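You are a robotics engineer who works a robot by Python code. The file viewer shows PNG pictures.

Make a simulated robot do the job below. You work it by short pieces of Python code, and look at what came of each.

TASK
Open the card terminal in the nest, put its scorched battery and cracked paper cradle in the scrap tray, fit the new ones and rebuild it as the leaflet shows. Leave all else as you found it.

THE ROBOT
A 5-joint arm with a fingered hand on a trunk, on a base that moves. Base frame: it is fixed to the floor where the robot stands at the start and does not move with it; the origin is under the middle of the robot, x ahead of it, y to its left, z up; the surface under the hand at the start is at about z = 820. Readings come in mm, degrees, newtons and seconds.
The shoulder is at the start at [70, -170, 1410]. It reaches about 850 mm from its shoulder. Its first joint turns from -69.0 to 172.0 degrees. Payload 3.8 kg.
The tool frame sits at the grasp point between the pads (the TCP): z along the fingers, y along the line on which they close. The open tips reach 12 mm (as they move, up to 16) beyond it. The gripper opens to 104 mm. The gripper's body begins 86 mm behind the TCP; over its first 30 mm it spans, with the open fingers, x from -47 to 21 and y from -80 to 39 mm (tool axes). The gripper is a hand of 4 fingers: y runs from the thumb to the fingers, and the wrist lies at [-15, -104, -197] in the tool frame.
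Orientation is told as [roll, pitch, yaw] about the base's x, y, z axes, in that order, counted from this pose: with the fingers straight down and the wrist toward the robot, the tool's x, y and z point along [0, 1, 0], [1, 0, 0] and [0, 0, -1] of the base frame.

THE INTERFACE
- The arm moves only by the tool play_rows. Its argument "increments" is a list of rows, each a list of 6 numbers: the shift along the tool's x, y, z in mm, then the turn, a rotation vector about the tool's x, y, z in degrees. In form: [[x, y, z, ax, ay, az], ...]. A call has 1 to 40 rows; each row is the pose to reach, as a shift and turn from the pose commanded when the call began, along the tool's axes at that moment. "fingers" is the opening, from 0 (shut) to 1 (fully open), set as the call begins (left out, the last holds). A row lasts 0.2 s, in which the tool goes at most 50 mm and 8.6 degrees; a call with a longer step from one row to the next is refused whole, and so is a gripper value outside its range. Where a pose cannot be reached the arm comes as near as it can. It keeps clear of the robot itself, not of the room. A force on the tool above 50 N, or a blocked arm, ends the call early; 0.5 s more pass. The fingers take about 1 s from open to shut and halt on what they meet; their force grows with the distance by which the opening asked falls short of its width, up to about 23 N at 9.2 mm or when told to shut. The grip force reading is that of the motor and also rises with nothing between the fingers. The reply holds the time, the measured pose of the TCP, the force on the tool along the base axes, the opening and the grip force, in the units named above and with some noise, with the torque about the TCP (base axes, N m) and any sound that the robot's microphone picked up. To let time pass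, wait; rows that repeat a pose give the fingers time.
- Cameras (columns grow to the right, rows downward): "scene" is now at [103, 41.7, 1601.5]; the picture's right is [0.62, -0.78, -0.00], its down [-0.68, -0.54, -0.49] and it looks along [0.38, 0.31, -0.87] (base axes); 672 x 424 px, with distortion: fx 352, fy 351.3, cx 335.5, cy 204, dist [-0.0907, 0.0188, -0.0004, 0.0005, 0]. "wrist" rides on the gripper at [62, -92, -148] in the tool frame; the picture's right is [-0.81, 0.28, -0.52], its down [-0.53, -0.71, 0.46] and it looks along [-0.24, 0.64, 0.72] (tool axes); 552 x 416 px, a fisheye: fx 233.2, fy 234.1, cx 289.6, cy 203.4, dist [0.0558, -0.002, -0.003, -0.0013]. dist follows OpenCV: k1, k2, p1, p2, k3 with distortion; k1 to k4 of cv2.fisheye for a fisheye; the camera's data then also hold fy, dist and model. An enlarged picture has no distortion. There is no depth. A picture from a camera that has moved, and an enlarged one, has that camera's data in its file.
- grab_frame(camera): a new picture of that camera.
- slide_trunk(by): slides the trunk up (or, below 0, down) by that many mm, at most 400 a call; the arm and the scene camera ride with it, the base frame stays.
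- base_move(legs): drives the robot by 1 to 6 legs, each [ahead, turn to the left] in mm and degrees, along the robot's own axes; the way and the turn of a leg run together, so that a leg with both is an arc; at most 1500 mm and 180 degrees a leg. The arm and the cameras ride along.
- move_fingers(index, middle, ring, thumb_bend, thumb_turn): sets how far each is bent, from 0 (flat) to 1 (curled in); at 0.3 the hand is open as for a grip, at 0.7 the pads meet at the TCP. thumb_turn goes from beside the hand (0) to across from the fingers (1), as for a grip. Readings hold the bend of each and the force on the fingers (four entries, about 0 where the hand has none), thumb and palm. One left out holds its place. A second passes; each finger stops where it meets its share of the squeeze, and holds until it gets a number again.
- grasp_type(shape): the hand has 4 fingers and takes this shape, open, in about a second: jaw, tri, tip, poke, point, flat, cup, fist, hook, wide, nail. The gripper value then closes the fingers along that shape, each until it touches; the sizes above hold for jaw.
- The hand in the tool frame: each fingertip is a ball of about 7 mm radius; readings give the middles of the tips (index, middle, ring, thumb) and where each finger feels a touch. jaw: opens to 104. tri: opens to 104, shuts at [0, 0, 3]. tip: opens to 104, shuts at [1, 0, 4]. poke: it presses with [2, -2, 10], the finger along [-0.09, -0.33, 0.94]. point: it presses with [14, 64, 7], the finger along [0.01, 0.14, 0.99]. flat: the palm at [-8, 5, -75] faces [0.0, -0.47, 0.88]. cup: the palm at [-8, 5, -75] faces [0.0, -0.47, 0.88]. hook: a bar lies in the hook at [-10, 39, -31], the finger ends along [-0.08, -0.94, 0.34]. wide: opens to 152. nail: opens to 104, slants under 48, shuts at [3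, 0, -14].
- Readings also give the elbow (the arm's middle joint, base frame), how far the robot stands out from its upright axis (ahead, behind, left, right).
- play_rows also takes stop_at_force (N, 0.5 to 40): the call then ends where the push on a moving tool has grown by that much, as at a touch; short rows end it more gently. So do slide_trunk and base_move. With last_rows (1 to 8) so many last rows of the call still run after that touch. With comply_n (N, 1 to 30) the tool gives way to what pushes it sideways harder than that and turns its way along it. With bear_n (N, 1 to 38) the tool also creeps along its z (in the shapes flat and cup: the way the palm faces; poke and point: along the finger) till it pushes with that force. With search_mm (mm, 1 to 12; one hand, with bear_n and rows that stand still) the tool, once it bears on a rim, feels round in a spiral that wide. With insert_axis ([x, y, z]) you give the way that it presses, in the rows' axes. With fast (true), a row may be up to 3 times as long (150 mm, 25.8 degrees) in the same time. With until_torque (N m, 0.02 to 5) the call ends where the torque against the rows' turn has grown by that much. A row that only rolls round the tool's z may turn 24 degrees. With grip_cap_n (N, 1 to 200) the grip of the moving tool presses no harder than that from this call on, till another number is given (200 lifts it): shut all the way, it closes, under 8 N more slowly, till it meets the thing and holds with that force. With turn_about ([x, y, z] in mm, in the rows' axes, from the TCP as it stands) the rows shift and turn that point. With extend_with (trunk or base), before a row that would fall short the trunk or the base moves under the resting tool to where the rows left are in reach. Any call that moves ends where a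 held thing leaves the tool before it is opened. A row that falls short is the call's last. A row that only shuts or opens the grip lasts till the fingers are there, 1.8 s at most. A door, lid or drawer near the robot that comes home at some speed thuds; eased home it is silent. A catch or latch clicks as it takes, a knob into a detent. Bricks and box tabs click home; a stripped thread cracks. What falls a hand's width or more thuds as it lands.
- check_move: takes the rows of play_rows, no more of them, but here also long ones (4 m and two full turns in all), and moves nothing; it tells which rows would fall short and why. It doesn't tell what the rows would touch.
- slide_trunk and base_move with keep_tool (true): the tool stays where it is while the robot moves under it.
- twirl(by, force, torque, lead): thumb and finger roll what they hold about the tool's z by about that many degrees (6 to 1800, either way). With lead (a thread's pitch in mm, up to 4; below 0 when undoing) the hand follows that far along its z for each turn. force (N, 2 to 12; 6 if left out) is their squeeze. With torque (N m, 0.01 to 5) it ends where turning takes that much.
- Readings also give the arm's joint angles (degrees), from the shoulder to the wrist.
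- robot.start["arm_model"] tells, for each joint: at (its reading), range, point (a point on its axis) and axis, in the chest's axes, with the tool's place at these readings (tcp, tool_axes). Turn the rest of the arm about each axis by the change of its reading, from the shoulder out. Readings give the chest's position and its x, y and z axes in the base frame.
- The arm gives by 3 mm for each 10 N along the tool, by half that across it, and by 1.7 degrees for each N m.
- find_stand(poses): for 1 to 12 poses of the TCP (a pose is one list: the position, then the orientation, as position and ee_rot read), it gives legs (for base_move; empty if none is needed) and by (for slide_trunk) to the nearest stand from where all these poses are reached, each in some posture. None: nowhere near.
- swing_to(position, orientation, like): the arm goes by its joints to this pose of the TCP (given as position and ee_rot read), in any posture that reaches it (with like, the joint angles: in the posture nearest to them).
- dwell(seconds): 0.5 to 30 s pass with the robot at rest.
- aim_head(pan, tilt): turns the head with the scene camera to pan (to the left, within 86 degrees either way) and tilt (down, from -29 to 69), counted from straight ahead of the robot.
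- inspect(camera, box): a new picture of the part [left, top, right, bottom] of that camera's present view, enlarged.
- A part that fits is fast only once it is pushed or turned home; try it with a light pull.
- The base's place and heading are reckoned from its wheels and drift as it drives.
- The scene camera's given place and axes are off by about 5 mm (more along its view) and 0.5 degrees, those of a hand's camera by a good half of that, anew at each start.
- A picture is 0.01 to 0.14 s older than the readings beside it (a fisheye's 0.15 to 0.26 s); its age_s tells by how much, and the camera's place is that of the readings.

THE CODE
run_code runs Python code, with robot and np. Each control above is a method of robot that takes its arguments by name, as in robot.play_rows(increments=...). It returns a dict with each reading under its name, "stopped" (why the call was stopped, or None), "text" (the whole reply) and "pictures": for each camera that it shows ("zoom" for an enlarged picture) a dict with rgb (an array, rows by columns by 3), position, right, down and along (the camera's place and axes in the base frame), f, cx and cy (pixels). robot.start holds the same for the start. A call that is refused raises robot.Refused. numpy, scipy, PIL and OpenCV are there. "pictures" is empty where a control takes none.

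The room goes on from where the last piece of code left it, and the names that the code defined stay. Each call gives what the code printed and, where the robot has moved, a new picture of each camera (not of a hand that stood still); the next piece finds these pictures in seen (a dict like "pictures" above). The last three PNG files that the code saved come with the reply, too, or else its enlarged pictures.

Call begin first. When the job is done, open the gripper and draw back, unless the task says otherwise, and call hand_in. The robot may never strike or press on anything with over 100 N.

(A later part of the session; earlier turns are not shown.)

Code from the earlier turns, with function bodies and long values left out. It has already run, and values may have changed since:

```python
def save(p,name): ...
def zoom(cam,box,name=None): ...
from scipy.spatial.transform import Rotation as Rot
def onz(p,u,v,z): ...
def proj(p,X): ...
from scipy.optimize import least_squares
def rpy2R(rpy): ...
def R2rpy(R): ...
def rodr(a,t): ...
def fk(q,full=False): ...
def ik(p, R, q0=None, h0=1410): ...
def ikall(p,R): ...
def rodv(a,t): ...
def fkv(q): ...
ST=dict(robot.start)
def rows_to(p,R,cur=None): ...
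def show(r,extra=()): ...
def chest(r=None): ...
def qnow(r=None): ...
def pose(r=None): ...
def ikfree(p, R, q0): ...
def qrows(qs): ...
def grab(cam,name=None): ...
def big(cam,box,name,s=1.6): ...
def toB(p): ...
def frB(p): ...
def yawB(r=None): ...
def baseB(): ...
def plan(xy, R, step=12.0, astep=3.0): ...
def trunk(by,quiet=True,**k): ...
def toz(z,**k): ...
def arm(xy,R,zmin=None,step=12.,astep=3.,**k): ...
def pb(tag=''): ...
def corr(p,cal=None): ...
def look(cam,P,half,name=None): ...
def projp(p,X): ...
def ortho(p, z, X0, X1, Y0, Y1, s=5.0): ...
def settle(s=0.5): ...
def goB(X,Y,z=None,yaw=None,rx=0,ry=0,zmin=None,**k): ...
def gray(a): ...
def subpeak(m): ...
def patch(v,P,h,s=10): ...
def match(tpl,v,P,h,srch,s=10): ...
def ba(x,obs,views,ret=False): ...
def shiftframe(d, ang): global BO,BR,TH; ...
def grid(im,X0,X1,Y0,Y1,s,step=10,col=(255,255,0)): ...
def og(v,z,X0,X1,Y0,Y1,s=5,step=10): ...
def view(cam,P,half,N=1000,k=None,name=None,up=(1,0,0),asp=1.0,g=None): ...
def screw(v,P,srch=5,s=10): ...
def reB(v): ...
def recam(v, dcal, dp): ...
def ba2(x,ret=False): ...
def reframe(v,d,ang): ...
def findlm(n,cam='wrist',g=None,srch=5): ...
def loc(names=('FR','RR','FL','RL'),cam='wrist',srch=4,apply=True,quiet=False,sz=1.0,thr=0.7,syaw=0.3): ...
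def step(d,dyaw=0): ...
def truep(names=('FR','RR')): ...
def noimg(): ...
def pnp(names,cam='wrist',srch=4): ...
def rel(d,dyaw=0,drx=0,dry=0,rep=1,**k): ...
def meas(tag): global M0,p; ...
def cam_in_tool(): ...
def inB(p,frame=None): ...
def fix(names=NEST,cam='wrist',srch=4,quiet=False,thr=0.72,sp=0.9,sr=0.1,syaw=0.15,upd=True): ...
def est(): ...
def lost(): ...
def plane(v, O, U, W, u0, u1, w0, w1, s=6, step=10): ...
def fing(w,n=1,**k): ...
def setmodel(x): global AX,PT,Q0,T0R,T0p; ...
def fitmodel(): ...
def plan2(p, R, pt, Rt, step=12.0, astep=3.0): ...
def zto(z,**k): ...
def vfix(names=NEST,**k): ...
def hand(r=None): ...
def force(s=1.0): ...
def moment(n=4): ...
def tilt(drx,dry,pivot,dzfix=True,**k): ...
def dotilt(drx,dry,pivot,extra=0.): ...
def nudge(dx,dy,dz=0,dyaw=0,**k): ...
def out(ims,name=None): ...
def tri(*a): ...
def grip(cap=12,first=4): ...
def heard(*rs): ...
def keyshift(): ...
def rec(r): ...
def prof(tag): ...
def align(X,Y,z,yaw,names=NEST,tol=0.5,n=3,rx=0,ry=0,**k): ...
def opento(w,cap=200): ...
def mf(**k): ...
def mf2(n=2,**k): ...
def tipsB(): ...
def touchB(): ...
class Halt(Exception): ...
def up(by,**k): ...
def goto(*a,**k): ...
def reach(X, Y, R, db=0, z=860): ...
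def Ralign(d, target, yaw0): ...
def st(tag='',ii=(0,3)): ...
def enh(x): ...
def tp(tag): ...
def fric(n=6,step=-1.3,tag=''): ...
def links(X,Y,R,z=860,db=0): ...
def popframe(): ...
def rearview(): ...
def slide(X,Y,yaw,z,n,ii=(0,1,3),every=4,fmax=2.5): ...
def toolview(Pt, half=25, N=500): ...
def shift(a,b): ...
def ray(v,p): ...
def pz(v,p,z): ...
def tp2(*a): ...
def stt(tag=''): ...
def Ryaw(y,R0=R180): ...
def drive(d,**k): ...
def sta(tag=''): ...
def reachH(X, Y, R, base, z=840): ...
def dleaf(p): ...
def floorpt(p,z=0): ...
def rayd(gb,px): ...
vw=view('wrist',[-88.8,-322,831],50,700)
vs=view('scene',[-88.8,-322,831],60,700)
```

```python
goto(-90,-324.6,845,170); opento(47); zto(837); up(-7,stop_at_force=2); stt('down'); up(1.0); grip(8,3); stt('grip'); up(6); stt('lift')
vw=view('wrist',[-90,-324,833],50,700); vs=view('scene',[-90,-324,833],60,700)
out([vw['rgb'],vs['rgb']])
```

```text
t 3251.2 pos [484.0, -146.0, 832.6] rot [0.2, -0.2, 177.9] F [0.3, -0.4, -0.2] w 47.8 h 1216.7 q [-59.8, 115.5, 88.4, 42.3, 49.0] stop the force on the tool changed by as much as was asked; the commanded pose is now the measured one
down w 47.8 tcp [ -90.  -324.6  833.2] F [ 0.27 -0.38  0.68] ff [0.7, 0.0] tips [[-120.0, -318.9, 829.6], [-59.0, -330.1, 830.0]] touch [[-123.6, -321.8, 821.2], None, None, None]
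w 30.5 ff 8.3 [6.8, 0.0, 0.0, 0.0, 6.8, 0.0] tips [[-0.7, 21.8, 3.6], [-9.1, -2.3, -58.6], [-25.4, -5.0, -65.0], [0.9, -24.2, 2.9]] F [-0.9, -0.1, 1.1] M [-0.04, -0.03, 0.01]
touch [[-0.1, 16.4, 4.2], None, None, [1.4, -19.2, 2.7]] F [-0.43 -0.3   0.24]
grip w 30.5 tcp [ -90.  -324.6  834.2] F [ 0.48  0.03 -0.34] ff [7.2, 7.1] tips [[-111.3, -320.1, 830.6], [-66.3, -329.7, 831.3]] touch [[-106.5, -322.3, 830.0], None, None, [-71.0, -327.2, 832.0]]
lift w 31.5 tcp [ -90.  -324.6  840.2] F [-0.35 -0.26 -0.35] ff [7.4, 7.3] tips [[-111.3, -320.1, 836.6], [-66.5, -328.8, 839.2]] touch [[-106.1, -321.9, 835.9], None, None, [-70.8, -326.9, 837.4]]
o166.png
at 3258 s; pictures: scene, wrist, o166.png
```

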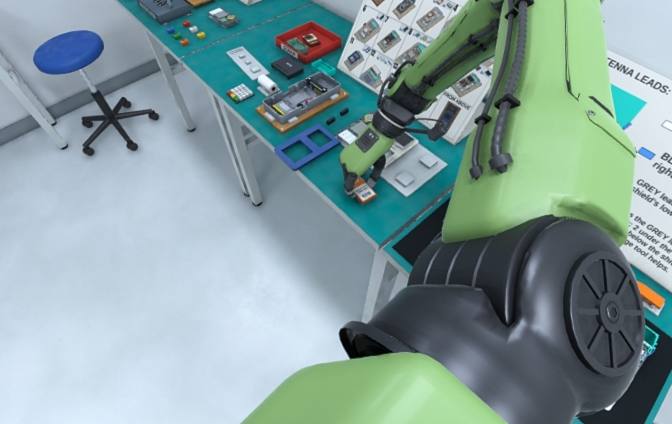

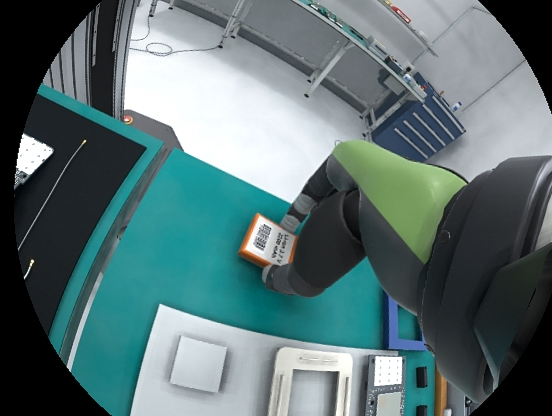

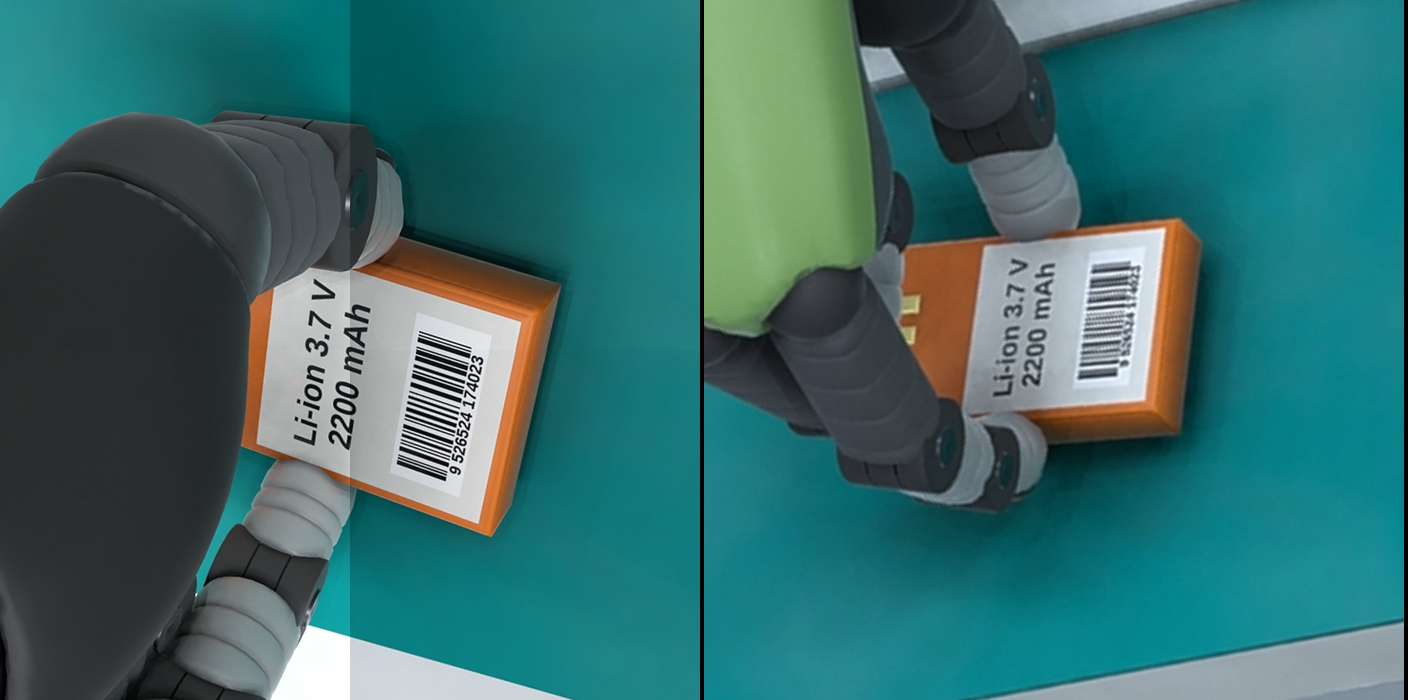

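```python
goto(-88,-322,840,90); stt('turned')
zto(836); up(-5,stop_at_force=1.5); stt('set'); opento(48); up(30)
goto(-88,-322,865,180); opento(66)
vw=view('wrist',[-88,-322,831],50,700); vs=view('scene',[-88,-322,831],60,700)
out([og(vw,831.8,-135,-45,-365,-275,7),vs['rgb']])
```

```text
turned w 31.1 tcp [ -88. -322.  840.] F [-0.12  0.46 -0.67] ff [7.5, 7.4] tips [[-87.8, -299.6, 835.5], [-88.1, -345.7, 836.5]] touch [[-88.0, -303.9, 836.1], None, None, [-87.9, -339.5, 837.2]]
t 3268.3 pos [485.9, -143.6, 831.2] rot [0.0, 0.3, 97.8] F [-0.4, 0.2, 0.5] w 30.8 h 1251.1 q [-53.6, 97.9, 114.9, -27.0, 100.8] stop the force on the tool changed by as much as was asked; the commanded pose is now the measured one
set w 30.8 tcp [ -88.  -322.   832.2] F [ 0.23 -0.18 -0.36] ff [7.1, 7.1] tips [[-88.9, -300.7, 828.4], [-89.2, -346.0, 829.6]] touch [[-88.6, -304.8, 828.8], None, None, [-89.3, -341.0, 829.8]]
o167.png
at 3282 s; pictures: scene, wrist, o167.png
```

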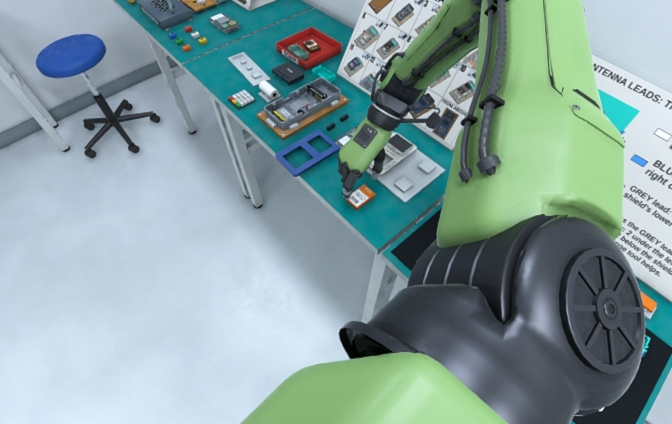

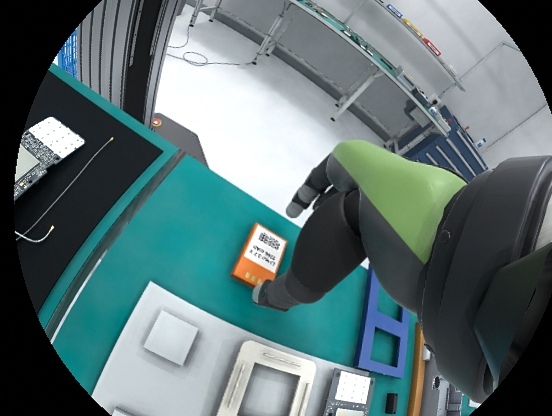

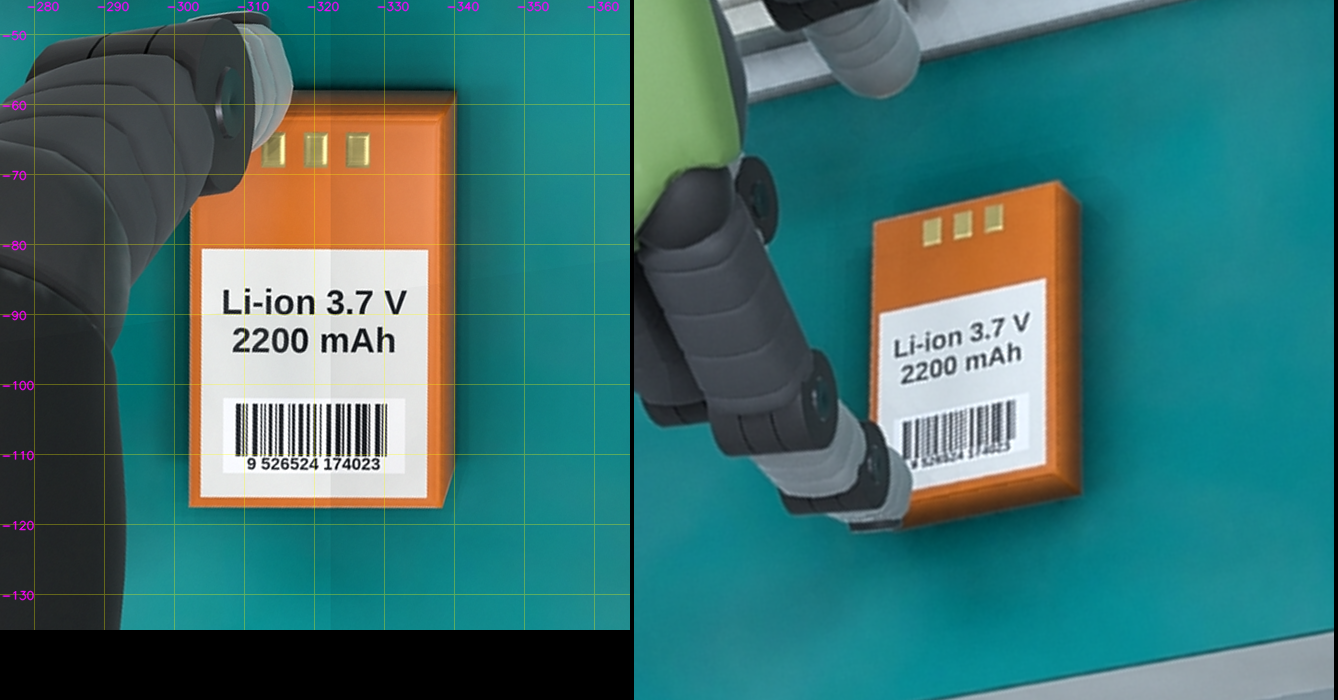

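```python
goto(-89.5,-320.3,845,179.8); opento(64); zto(837); up(-7,stop_at_force=2); stt('down'); up(0.8); grip(8,3); stt('grip'); up(6); stt('lift')
vw=view('wrist',[-89,-320,838],50,700); vs=view('scene',[-89,-320,836],60,700)
out([og(vw,est()[0][2]-1.5,-135,-45,-365,-275,7),vs['rgb']])
```

```text
t 3286.6 pos [483.4, -140.6, 832.5] rot [0.2, 0.0, -172.4] F [-0.3, 0.7, 0.9] w 67.6 h 1207.3 q [-61.5, 120.1, 85.2, 48.8, 43.6] stop the force on the tool changed by as much as was asked; the commanded pose is now the measured one
down w 67.6 tcp [ -89.5 -320.3  830.6] F [ 0.2  -0.01  0.42] ff [0.0, 0.1] tips [[-128.5, -320.5, 826.6], [-50.9, -321.0, 827.0]] touch []
w 50.3 ff 8.1 [7.8, 0.0, 0.0, 0.1, 7.9, 0.0] tips [[0.7, 31.6, 3.3], [-8.8, -2.6, -58.0], [-24.9, -3.8, -66.1], [-0.3, -34.9, 3.1]] F [0.2, 0.2, 0.2] M [0.01, 0.01, 0.02]
touch [[-0.3, 25.6, 4.0], None, None, [0.4, -30.2, 2.7]] F [-0.   -0.09  0.05]
grip w 50.3 tcp [ -89.5 -320.3  831.4] F [-0.06  0.16  0.09] ff [7.8, 7.9] tips [[-121.1, -320.9, 828.0], [-54.6, -320.1, 828.2]] touch [[-114.8, -320.1, 827.6], None, None, [-59.5, -320.0, 828.4]]
lift w 50.5 tcp [ -89.5 -320.3  837.4] F [ 0.01 -0.03 -0.43] ff [7.8, 7.9] tips [[-121.1, -320.9, 834.0], [-54.6, -320.1, 834.2]] touch [[-115.8, -320.7, 833.0], None, None, [-59.4, -320.0, 834.2]]
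o168.png
at 3293 s; pictures: scene, wrist, o168.png
```

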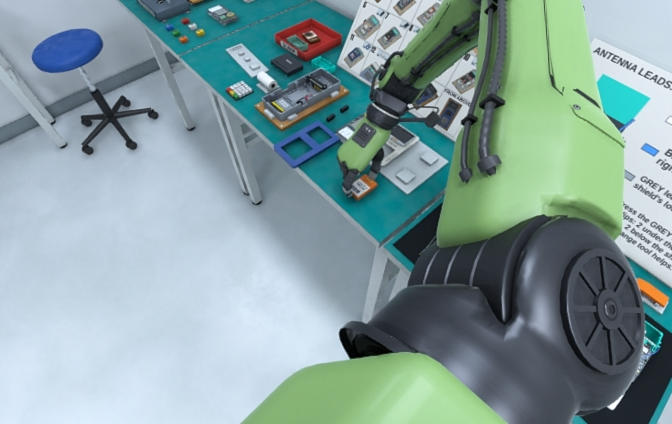

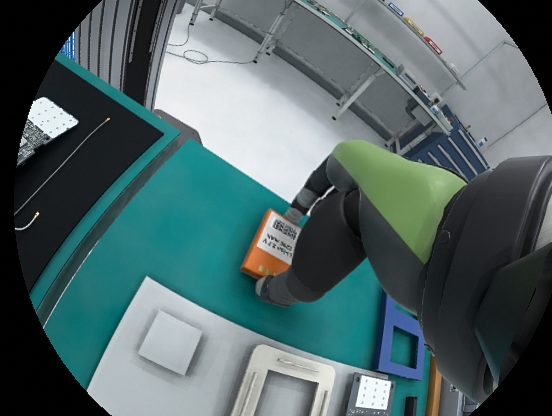

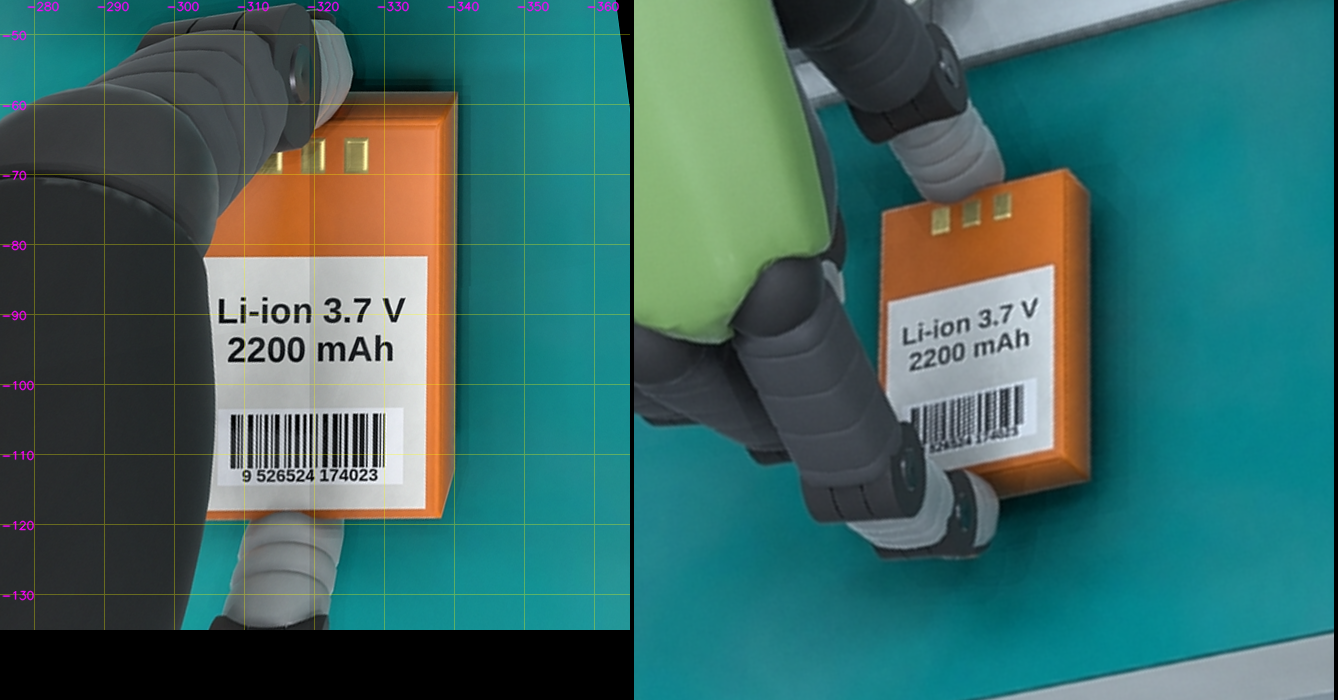

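```python
up(55); print(baseB()); drive(285); stt('after drive')
vfix(srch=10,sp=5,syaw=0.6); vfix(); print(baseB())
print(reach(-5,13,rpy2R([0,0,180]),0,850))
```

```text
[-468.95 -725.76   93.4 ]
t 3296.5 pos [425.8, 142.0, 891.9] rot [0.5, -0.1, -172.5] F [-0.3, 0.4, -0.1] w 50.5 h 1269.5 q [-61.6, 120.1, 85.2, 48.9, 43.6] stop None
base [-488.37 -435.13   93.2 ]
after drive w 50.5 tcp [-107.7  -33.1  893.7] F [-0.27  0.15 -0.77] ff [7.8, 7.9] tips [[-139.3, -33.6, 890.5], [-72.8, -33.1, 890.5]] touch [[-133.4, -32.6, 889.9], None, None, [-76.8, -33.8, 891.0]]
fix ['FR'] err 0.00 d [-4.29  4.99  0.22  0.01  0.01 -0.07] TCP [-110.62  -27.52  895.59] rpy [  0.16  -0.15 179.45]
fix ['FR'] err 0.00 d [-0.32 -0.53  0.04 -0.02  0.02  0.03] TCP [-110.33  -27.72  896.36] rpy [  0.19  -0.16 179.48]
[-492.06 -429.41   93.16]
(array([-61., 121.,  56.,  78.,  44.]), 1134, True)
at 3299 s; pictures: scene, wrist, 7918_zoom.png, 7921_zoom.png, 7922_zoom.png
```

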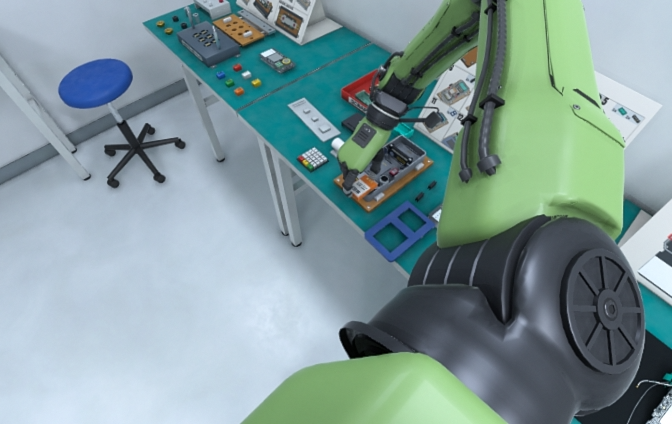

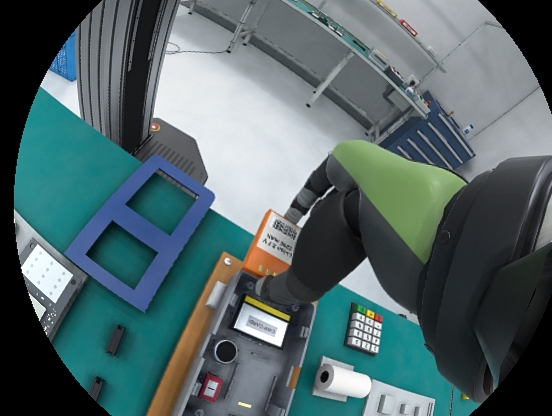

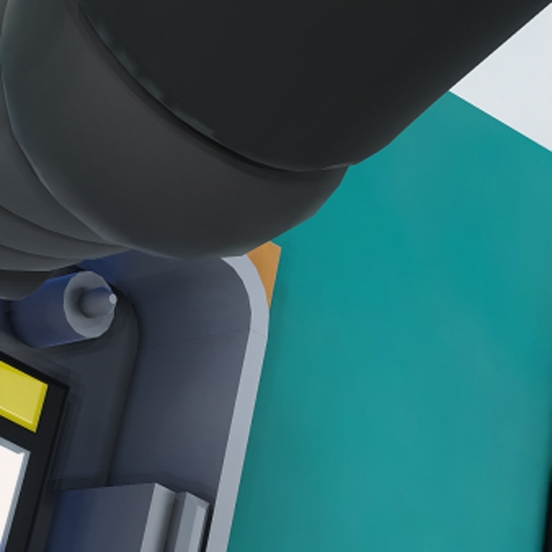

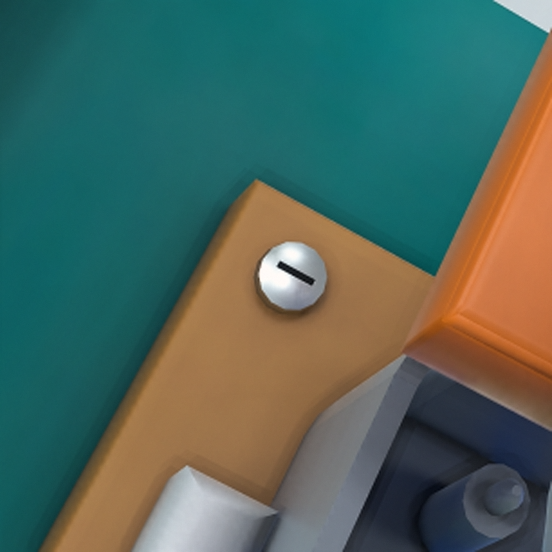

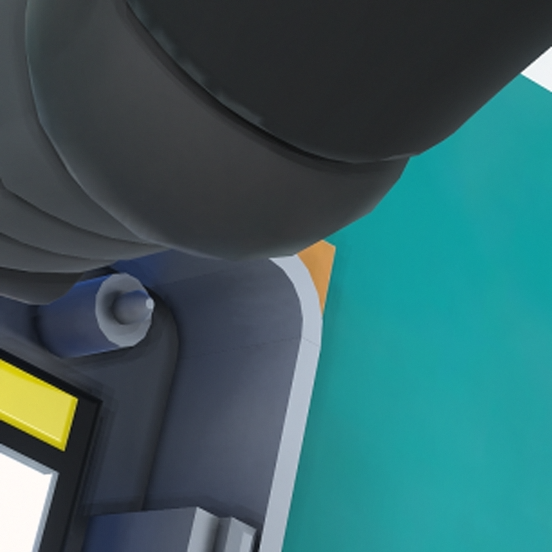

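```python
goto(-70,13,890,180); vfix(); vfix()
vw=view('wrist',[-3,10,837],55,1200)
out([og(vw,837,-50,45,-40,45,10,5)])
```

```text
fix ['FR'] err 0.00 d [ 0.05 -0.2  -0.02 -0.01 -0.    0.01] TCP [-70.63  12.22 888.05] rpy [   0.13   -0.04 -179.98]
fix ['FR'] err 0.00 d [ 0.23 -0.13 -0.14 -0.01 -0.01  0.01] TCP [-70.3   12.29 887.93] rpy [   0.14   -0.02 -179.97]
o169.png
at 3303 s; pictures: scene, wrist, o169.png
```

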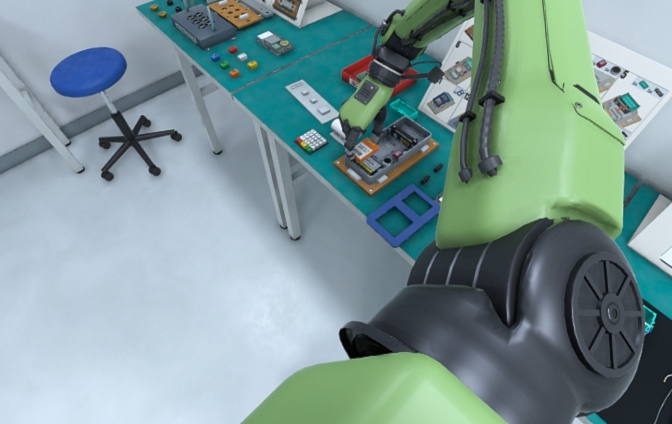

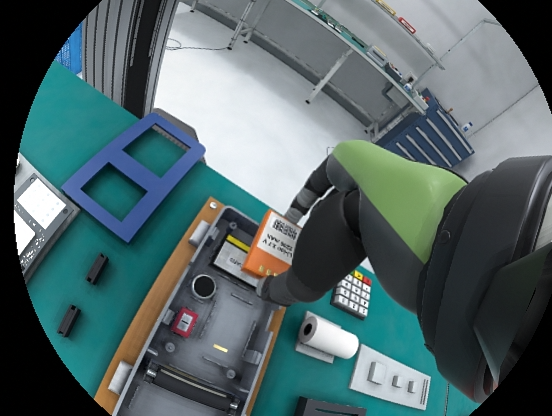

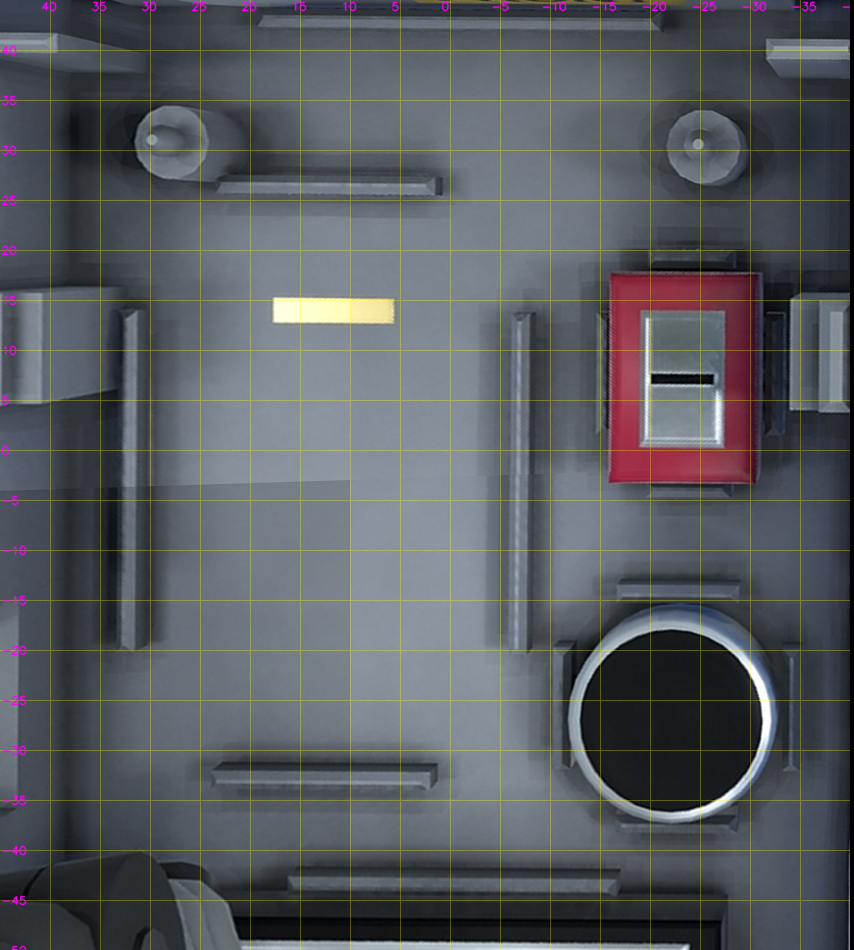

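```python
goto(-3.3,12.2,870,180); settle(); stt('over')
p,R=est(); vw=view('wrist',[-3,5,852],48,1100); vs=view('scene',[-3,10,848],60,700)
out([vw['rgb'],vs['rgb']])
```

```text
(estimate off) [1.09 3.25 2.43]
over w 50.2 tcp [ -3.3  12.2 870. ] F [-0.05  0.11 -0.1 ] ff [7.8, 7.9] tips [[-34.9, 11.5, 866.7], [31.5, 12.6, 866.9]] touch [[-29.0, 12.1, 866.1], None, None, [26.3, 12.3, 867.2]]
o170.png
at 3308 s; pictures: scene, wrist, o170.png
```

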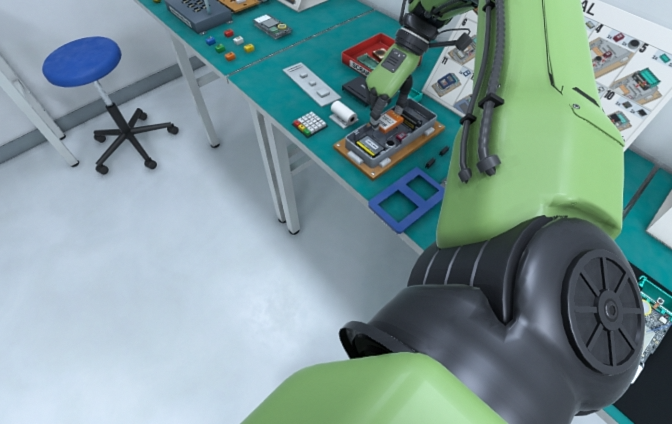

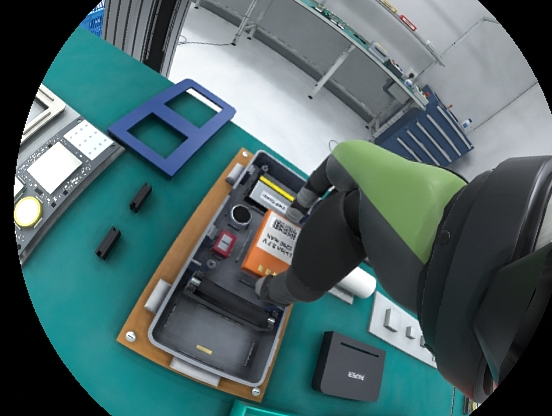

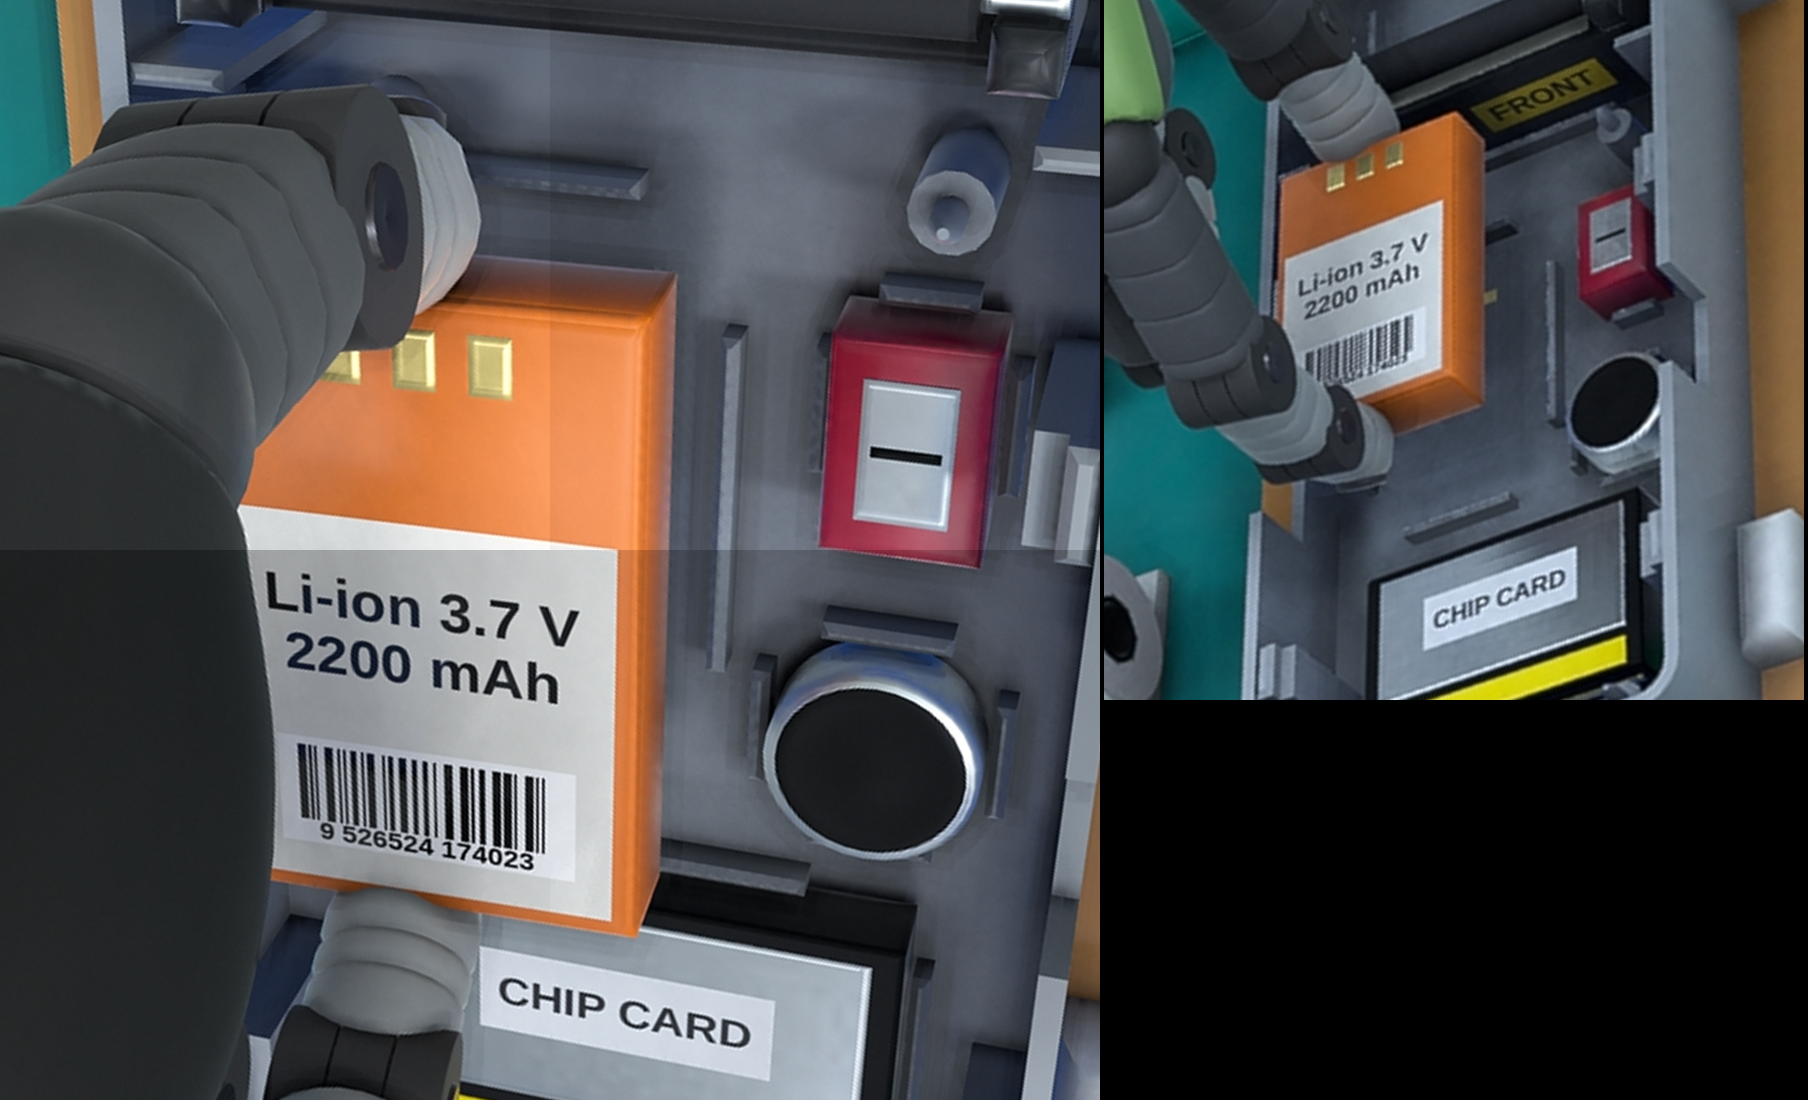

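```python
vfix(srch=6,sp=3,syaw=0.5); vfix(); p,R=est()
vw=view('wrist',[-3,0,852],48,1100)
out([og(vw,p[2]-13,-40,35,-15,25,12,5),og(vw,p[2]-1.5,-40,35,-15,25,12,5),og(vw,837,-40,35,-30,10,12,5)])
```

```text
fix ['FR', 'RR', 'RL'] err 0.01 d [-1.08  1.79 -2.17  0.   -0.02  0.49] TCP [ -4.08  14.71 869.4 ] rpy [  -0.2     0.18 -179.51]
fix ['FR', 'RR', 'RL'] err 0.03 d [-1.    1.16 -1.62  0.06 -0.05  0.37] TCP [ -4.11  14.67 869.52] rpy [  -0.26    0.21 -179.53]
o171.png
at 3309 s; pictures: scene, wrist, o171.png
```

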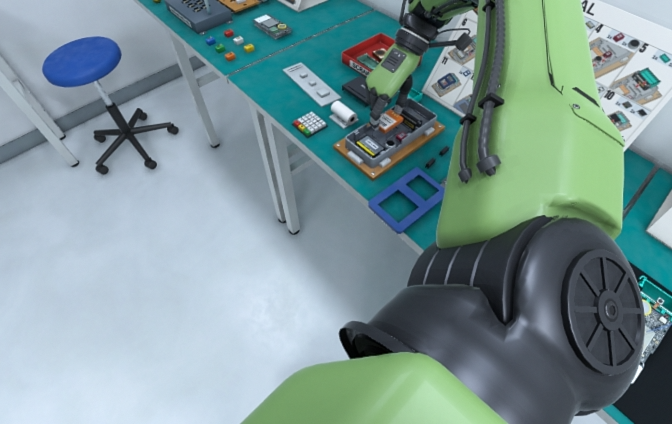

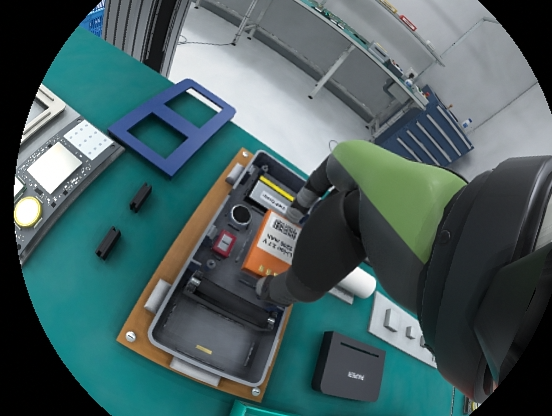

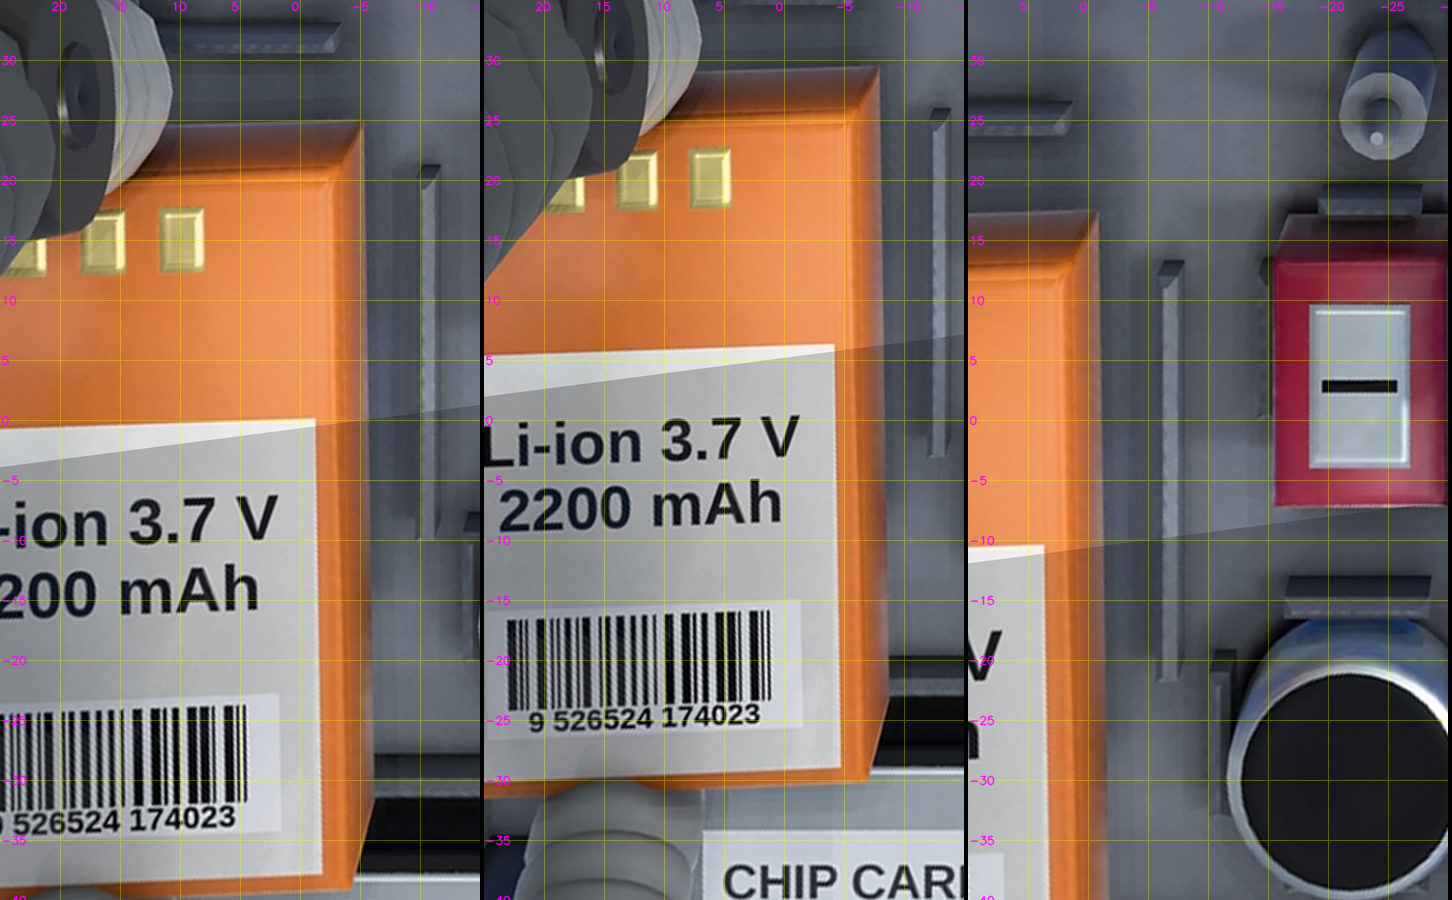

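```python
def pnp(pts,obs,cam,x0,w=None,prior=None):
    # pts: model points; obs: world points on the rays; returns position and rpy (xyz euler, degrees)
    pts=np.array(pts,float); D=np.array(obs,float)-cam; D/=np.linalg.norm(D,axis=1)[:,None]
    def res(x):
        P=x[:3]+Rot.from_euler('xyz',x[3:],degrees=True).apply(pts)-cam
        r=(P-(P*D).sum(1)[:,None]*D).ravel()/0.12
        return r if prior is None else np.r_[r,(x-np.array(x0))/np.array(prior)]
    s=least_squares(res,np.array(x0,float)); C=np.linalg.inv(s.jac.T@s.jac)
    print('pose',s.x.round(2),'sd',np.sqrt(np.diag(C)).round(2),'res',(np.linalg.norm(s.fun[:3*len(pts)].reshape(-1,3),axis=1)*.12).round(2)); return s.x
z2=p[2]-1.5
o2=lambda px,py:[35-py/12,25-(px-484)/12,z2]
pts=[(8.85,-16.1,0),(-26.65,-16.1,0),(23,-6,0),(23,0,0),(-13.4,-10.1,0),(-13.4,11.4,0),(-20.8,11.4,0),(28,-18,-11.5),(-28,-18,-11.5),(-28,-18,0)]
obs=[o2(834,344),o2(840,768),o2(710,178),o2(637,180),o2(770,611),o2(508,620),o2(509,710),o2(880,66),o2(890,697),o2(868,781)]
xb=pnp(pts,obs,vw['position'],[-3,12,868,0,0,0]); print(p,R2rpy(R))
```

```text
pose [ -4.14  12.42 866.01   1.03   1.63   1.44] sd [0.24 0.13 0.43 0.32 0.32 0.13] res [0.15 0.17 0.07 0.2  0.3  0.21 0.2  0.08 0.52 0.45]
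[ -4.11  14.67 869.52] [  -0.26    0.21 -179.53]
at 3309 s; pictures: none, as the robot has not moved
```

```python
up(15); print(reach(-103,83,rpy2R([0,0,180]),0,835))
goto(-100,83,885,180); vfix()
vw=view('wrist',[-90,85,825],80,900); out([og(vw,820,-160,-10,40,140,6)])
```

```text
(array([-40., 134.,  63.,  84.,  65.]), 939, False)
Traceback (most recent call last):
  File "code263", line 2, in <module>
    goto(-100,83,885,180); vfix()
    ~~~~^^^^^^^^^^^^^^^^^
  File "code77", line 10, in goto
    r=_goto(*a,**k)
  File "code33", line 39, in goto
    Rt=rpy2R([rx,ry,yaw]); rows,dz=plan2(p,R,[X,Y],Rt,step,astep)
                                   ~~~~~^^^^^^^^^^^^^^^^^^^^^^^^^
  File "code33", line 12, in plan2
    if e>0.05 or (qq<RG[:,0]+1).any() or (qq>RG[:,1]-1).any(): raise ValueError('no reach at t=%.2f q=%s e=%.2f'%(t,qq,e))
                                                               ^^^^^^^^^^^^^^^^^^^^^^^^^^^^^^^^^^^^^^^^^^^^^^^^^^^^^^^^^^^
ValueError: no reach at t=1.00 q=[-40.25 134.36  62.24  84.81  65.13] e=0.11
at 3310 s; pictures: scene, wrist
```

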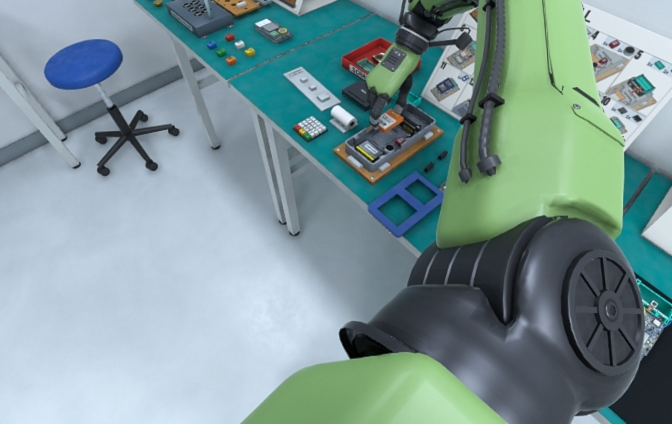

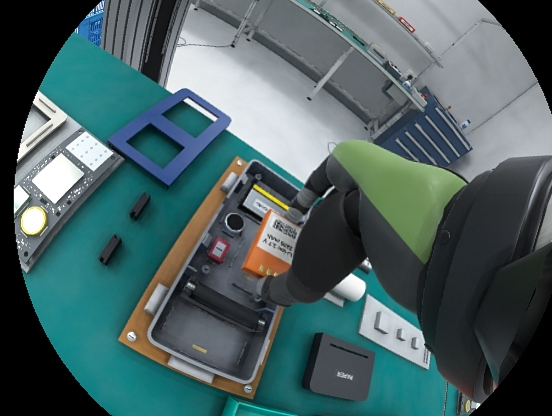

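```python
goto(-106,-28,888,180); drive(-285); print(est())
vs=view('scene',[-89,-320,830],120,700); out([vs['rgb']])
```

```text
t 3317.2 pos [492.0, -150.2, 885.7] rot [0.1, -0.3, -172.4] F [-0.5, 0.5, 0.3] w 49.3 h 1261.9 q [-61.8, 119.7, 84.0, 50.1, 42.8] stop None
base [-476.41 -725.42   93.55]
(array([ -87.42, -322.84,  888.66]), array([[-0.  , -1.  , -0.01],
       [-1.  ,  0.  , -0.  ],
       [ 0.  ,  0.01, -1.  ]]))
o172.png
at 3318 s; pictures: scene, wrist, o172.png
```

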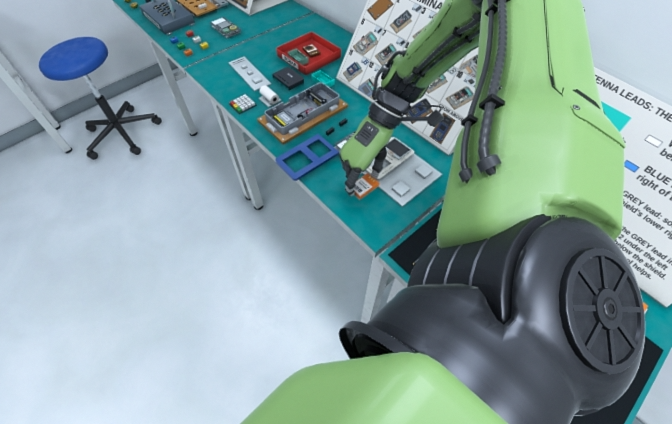

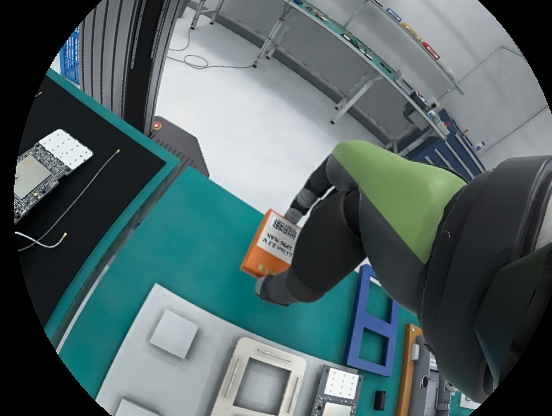

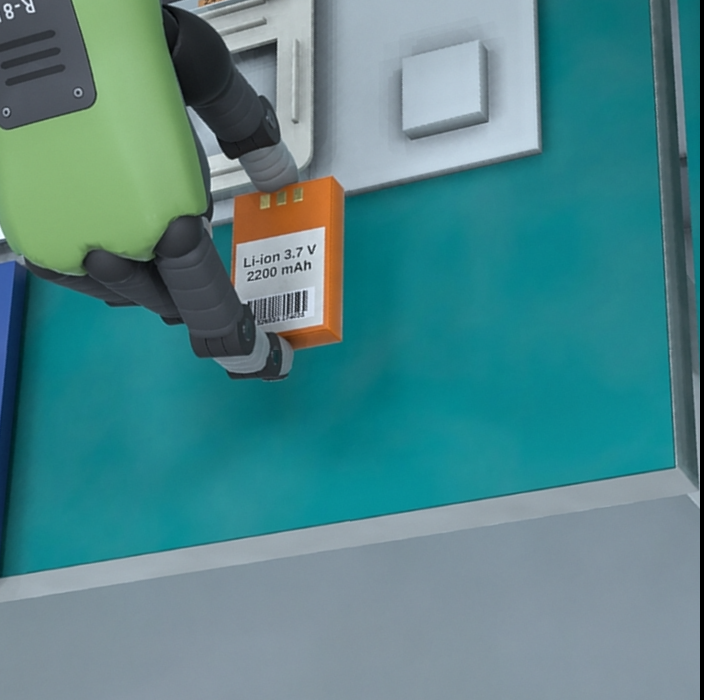

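```python
zto(845); up(-14,stop_at_force=1.5); stt('set'); opento(66); settle(1); print(ST['position'])
up(-5,stop_at_force=1.5); stt('table'); print(ST['position']); up(1.0); settle(); lost()
def toolortho(zt,x0,x1,y0,y1,s=10,step=5,half=45,N=1000):
    # ortho picture in the tool frame at tool depth zt; picture up = tool -y, picture right = tool +x
    g=grab('wrist'); g['cam']='wrist'; v=None
    p,R=est(); v=view('wrist',p+R@np.array([(x0+x1)/2,(y0+y1)/2,zt]),half,N,g=g)
    tp,tR=cam_in_tool(); Rt=v['camR']@tR.T; pt=v['position']-Rt@tp
    vt=dict(v); 
    # express the view in a frame with X=-tool y, Y=-tool x, Z=-tool z
    A=np.array([[0,-1,0],[-1,0,0],[0,0,-1.]])@Rt.T
    vt['position']=A@(v['position']-pt)
    for k_ in ('right','down','along'): vt[k_]=A@v[k_]
    return vt
vt=toolortho(0,-25,25,-35,35)
out([og(vt,-1.5,-35,35,-25,25,12,5)])
```

```text
t 3320.9 pos [490.5, -149.5, 832.9] rot [0.1, -0.1, -172.3] F [-0.5, 0.3, 0.0] w 49.4 h 1208.7 q [-61.9, 119.7, 84.1, 49.9, 42.8] stop the force on the tool changed by as much as was asked; the commanded pose is now the measured one
set w 49.4 tcp [ -87.8 -322.5  834.6] F [ 0.11  0.05 -0.68] ff [7.6, 7.7] tips [[-119.4, -323.1, 831.3], [-52.9, -322.6, 831.6]] touch [[-114.6, -323.1, 831.2], None, None, [-58.9, -322.7, 832.5]]
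[490.7, -149.5, 833.0]
t 3326.0 pos [491.0, -149.3, 832.3] rot [0.2, -0.2, -172.3] F [0.7, 0.3, 0.7] w 68.9 h 1206.4 q [-61.8, 119.7, 83.9, 50.2, 42.9] stop the force on the tool changed by as much as was asked; the commanded pose is now the measured one
table w 68.9 tcp [ -87.3 -322.4  834. ] F [0.36 0.34 2.49] ff [2.8, 2.8] tips [[-126.8, -322.0, 830.0], [-46.4, -322.5, 830.5]] touch [[-121.6, -324.5, 824.7], None, None, [-52.6, -325.0, 825.0]]
[490.8, -149.4, 832.7]
o173.png
at 3328 s; pictures: scene, wrist, o173.png
```

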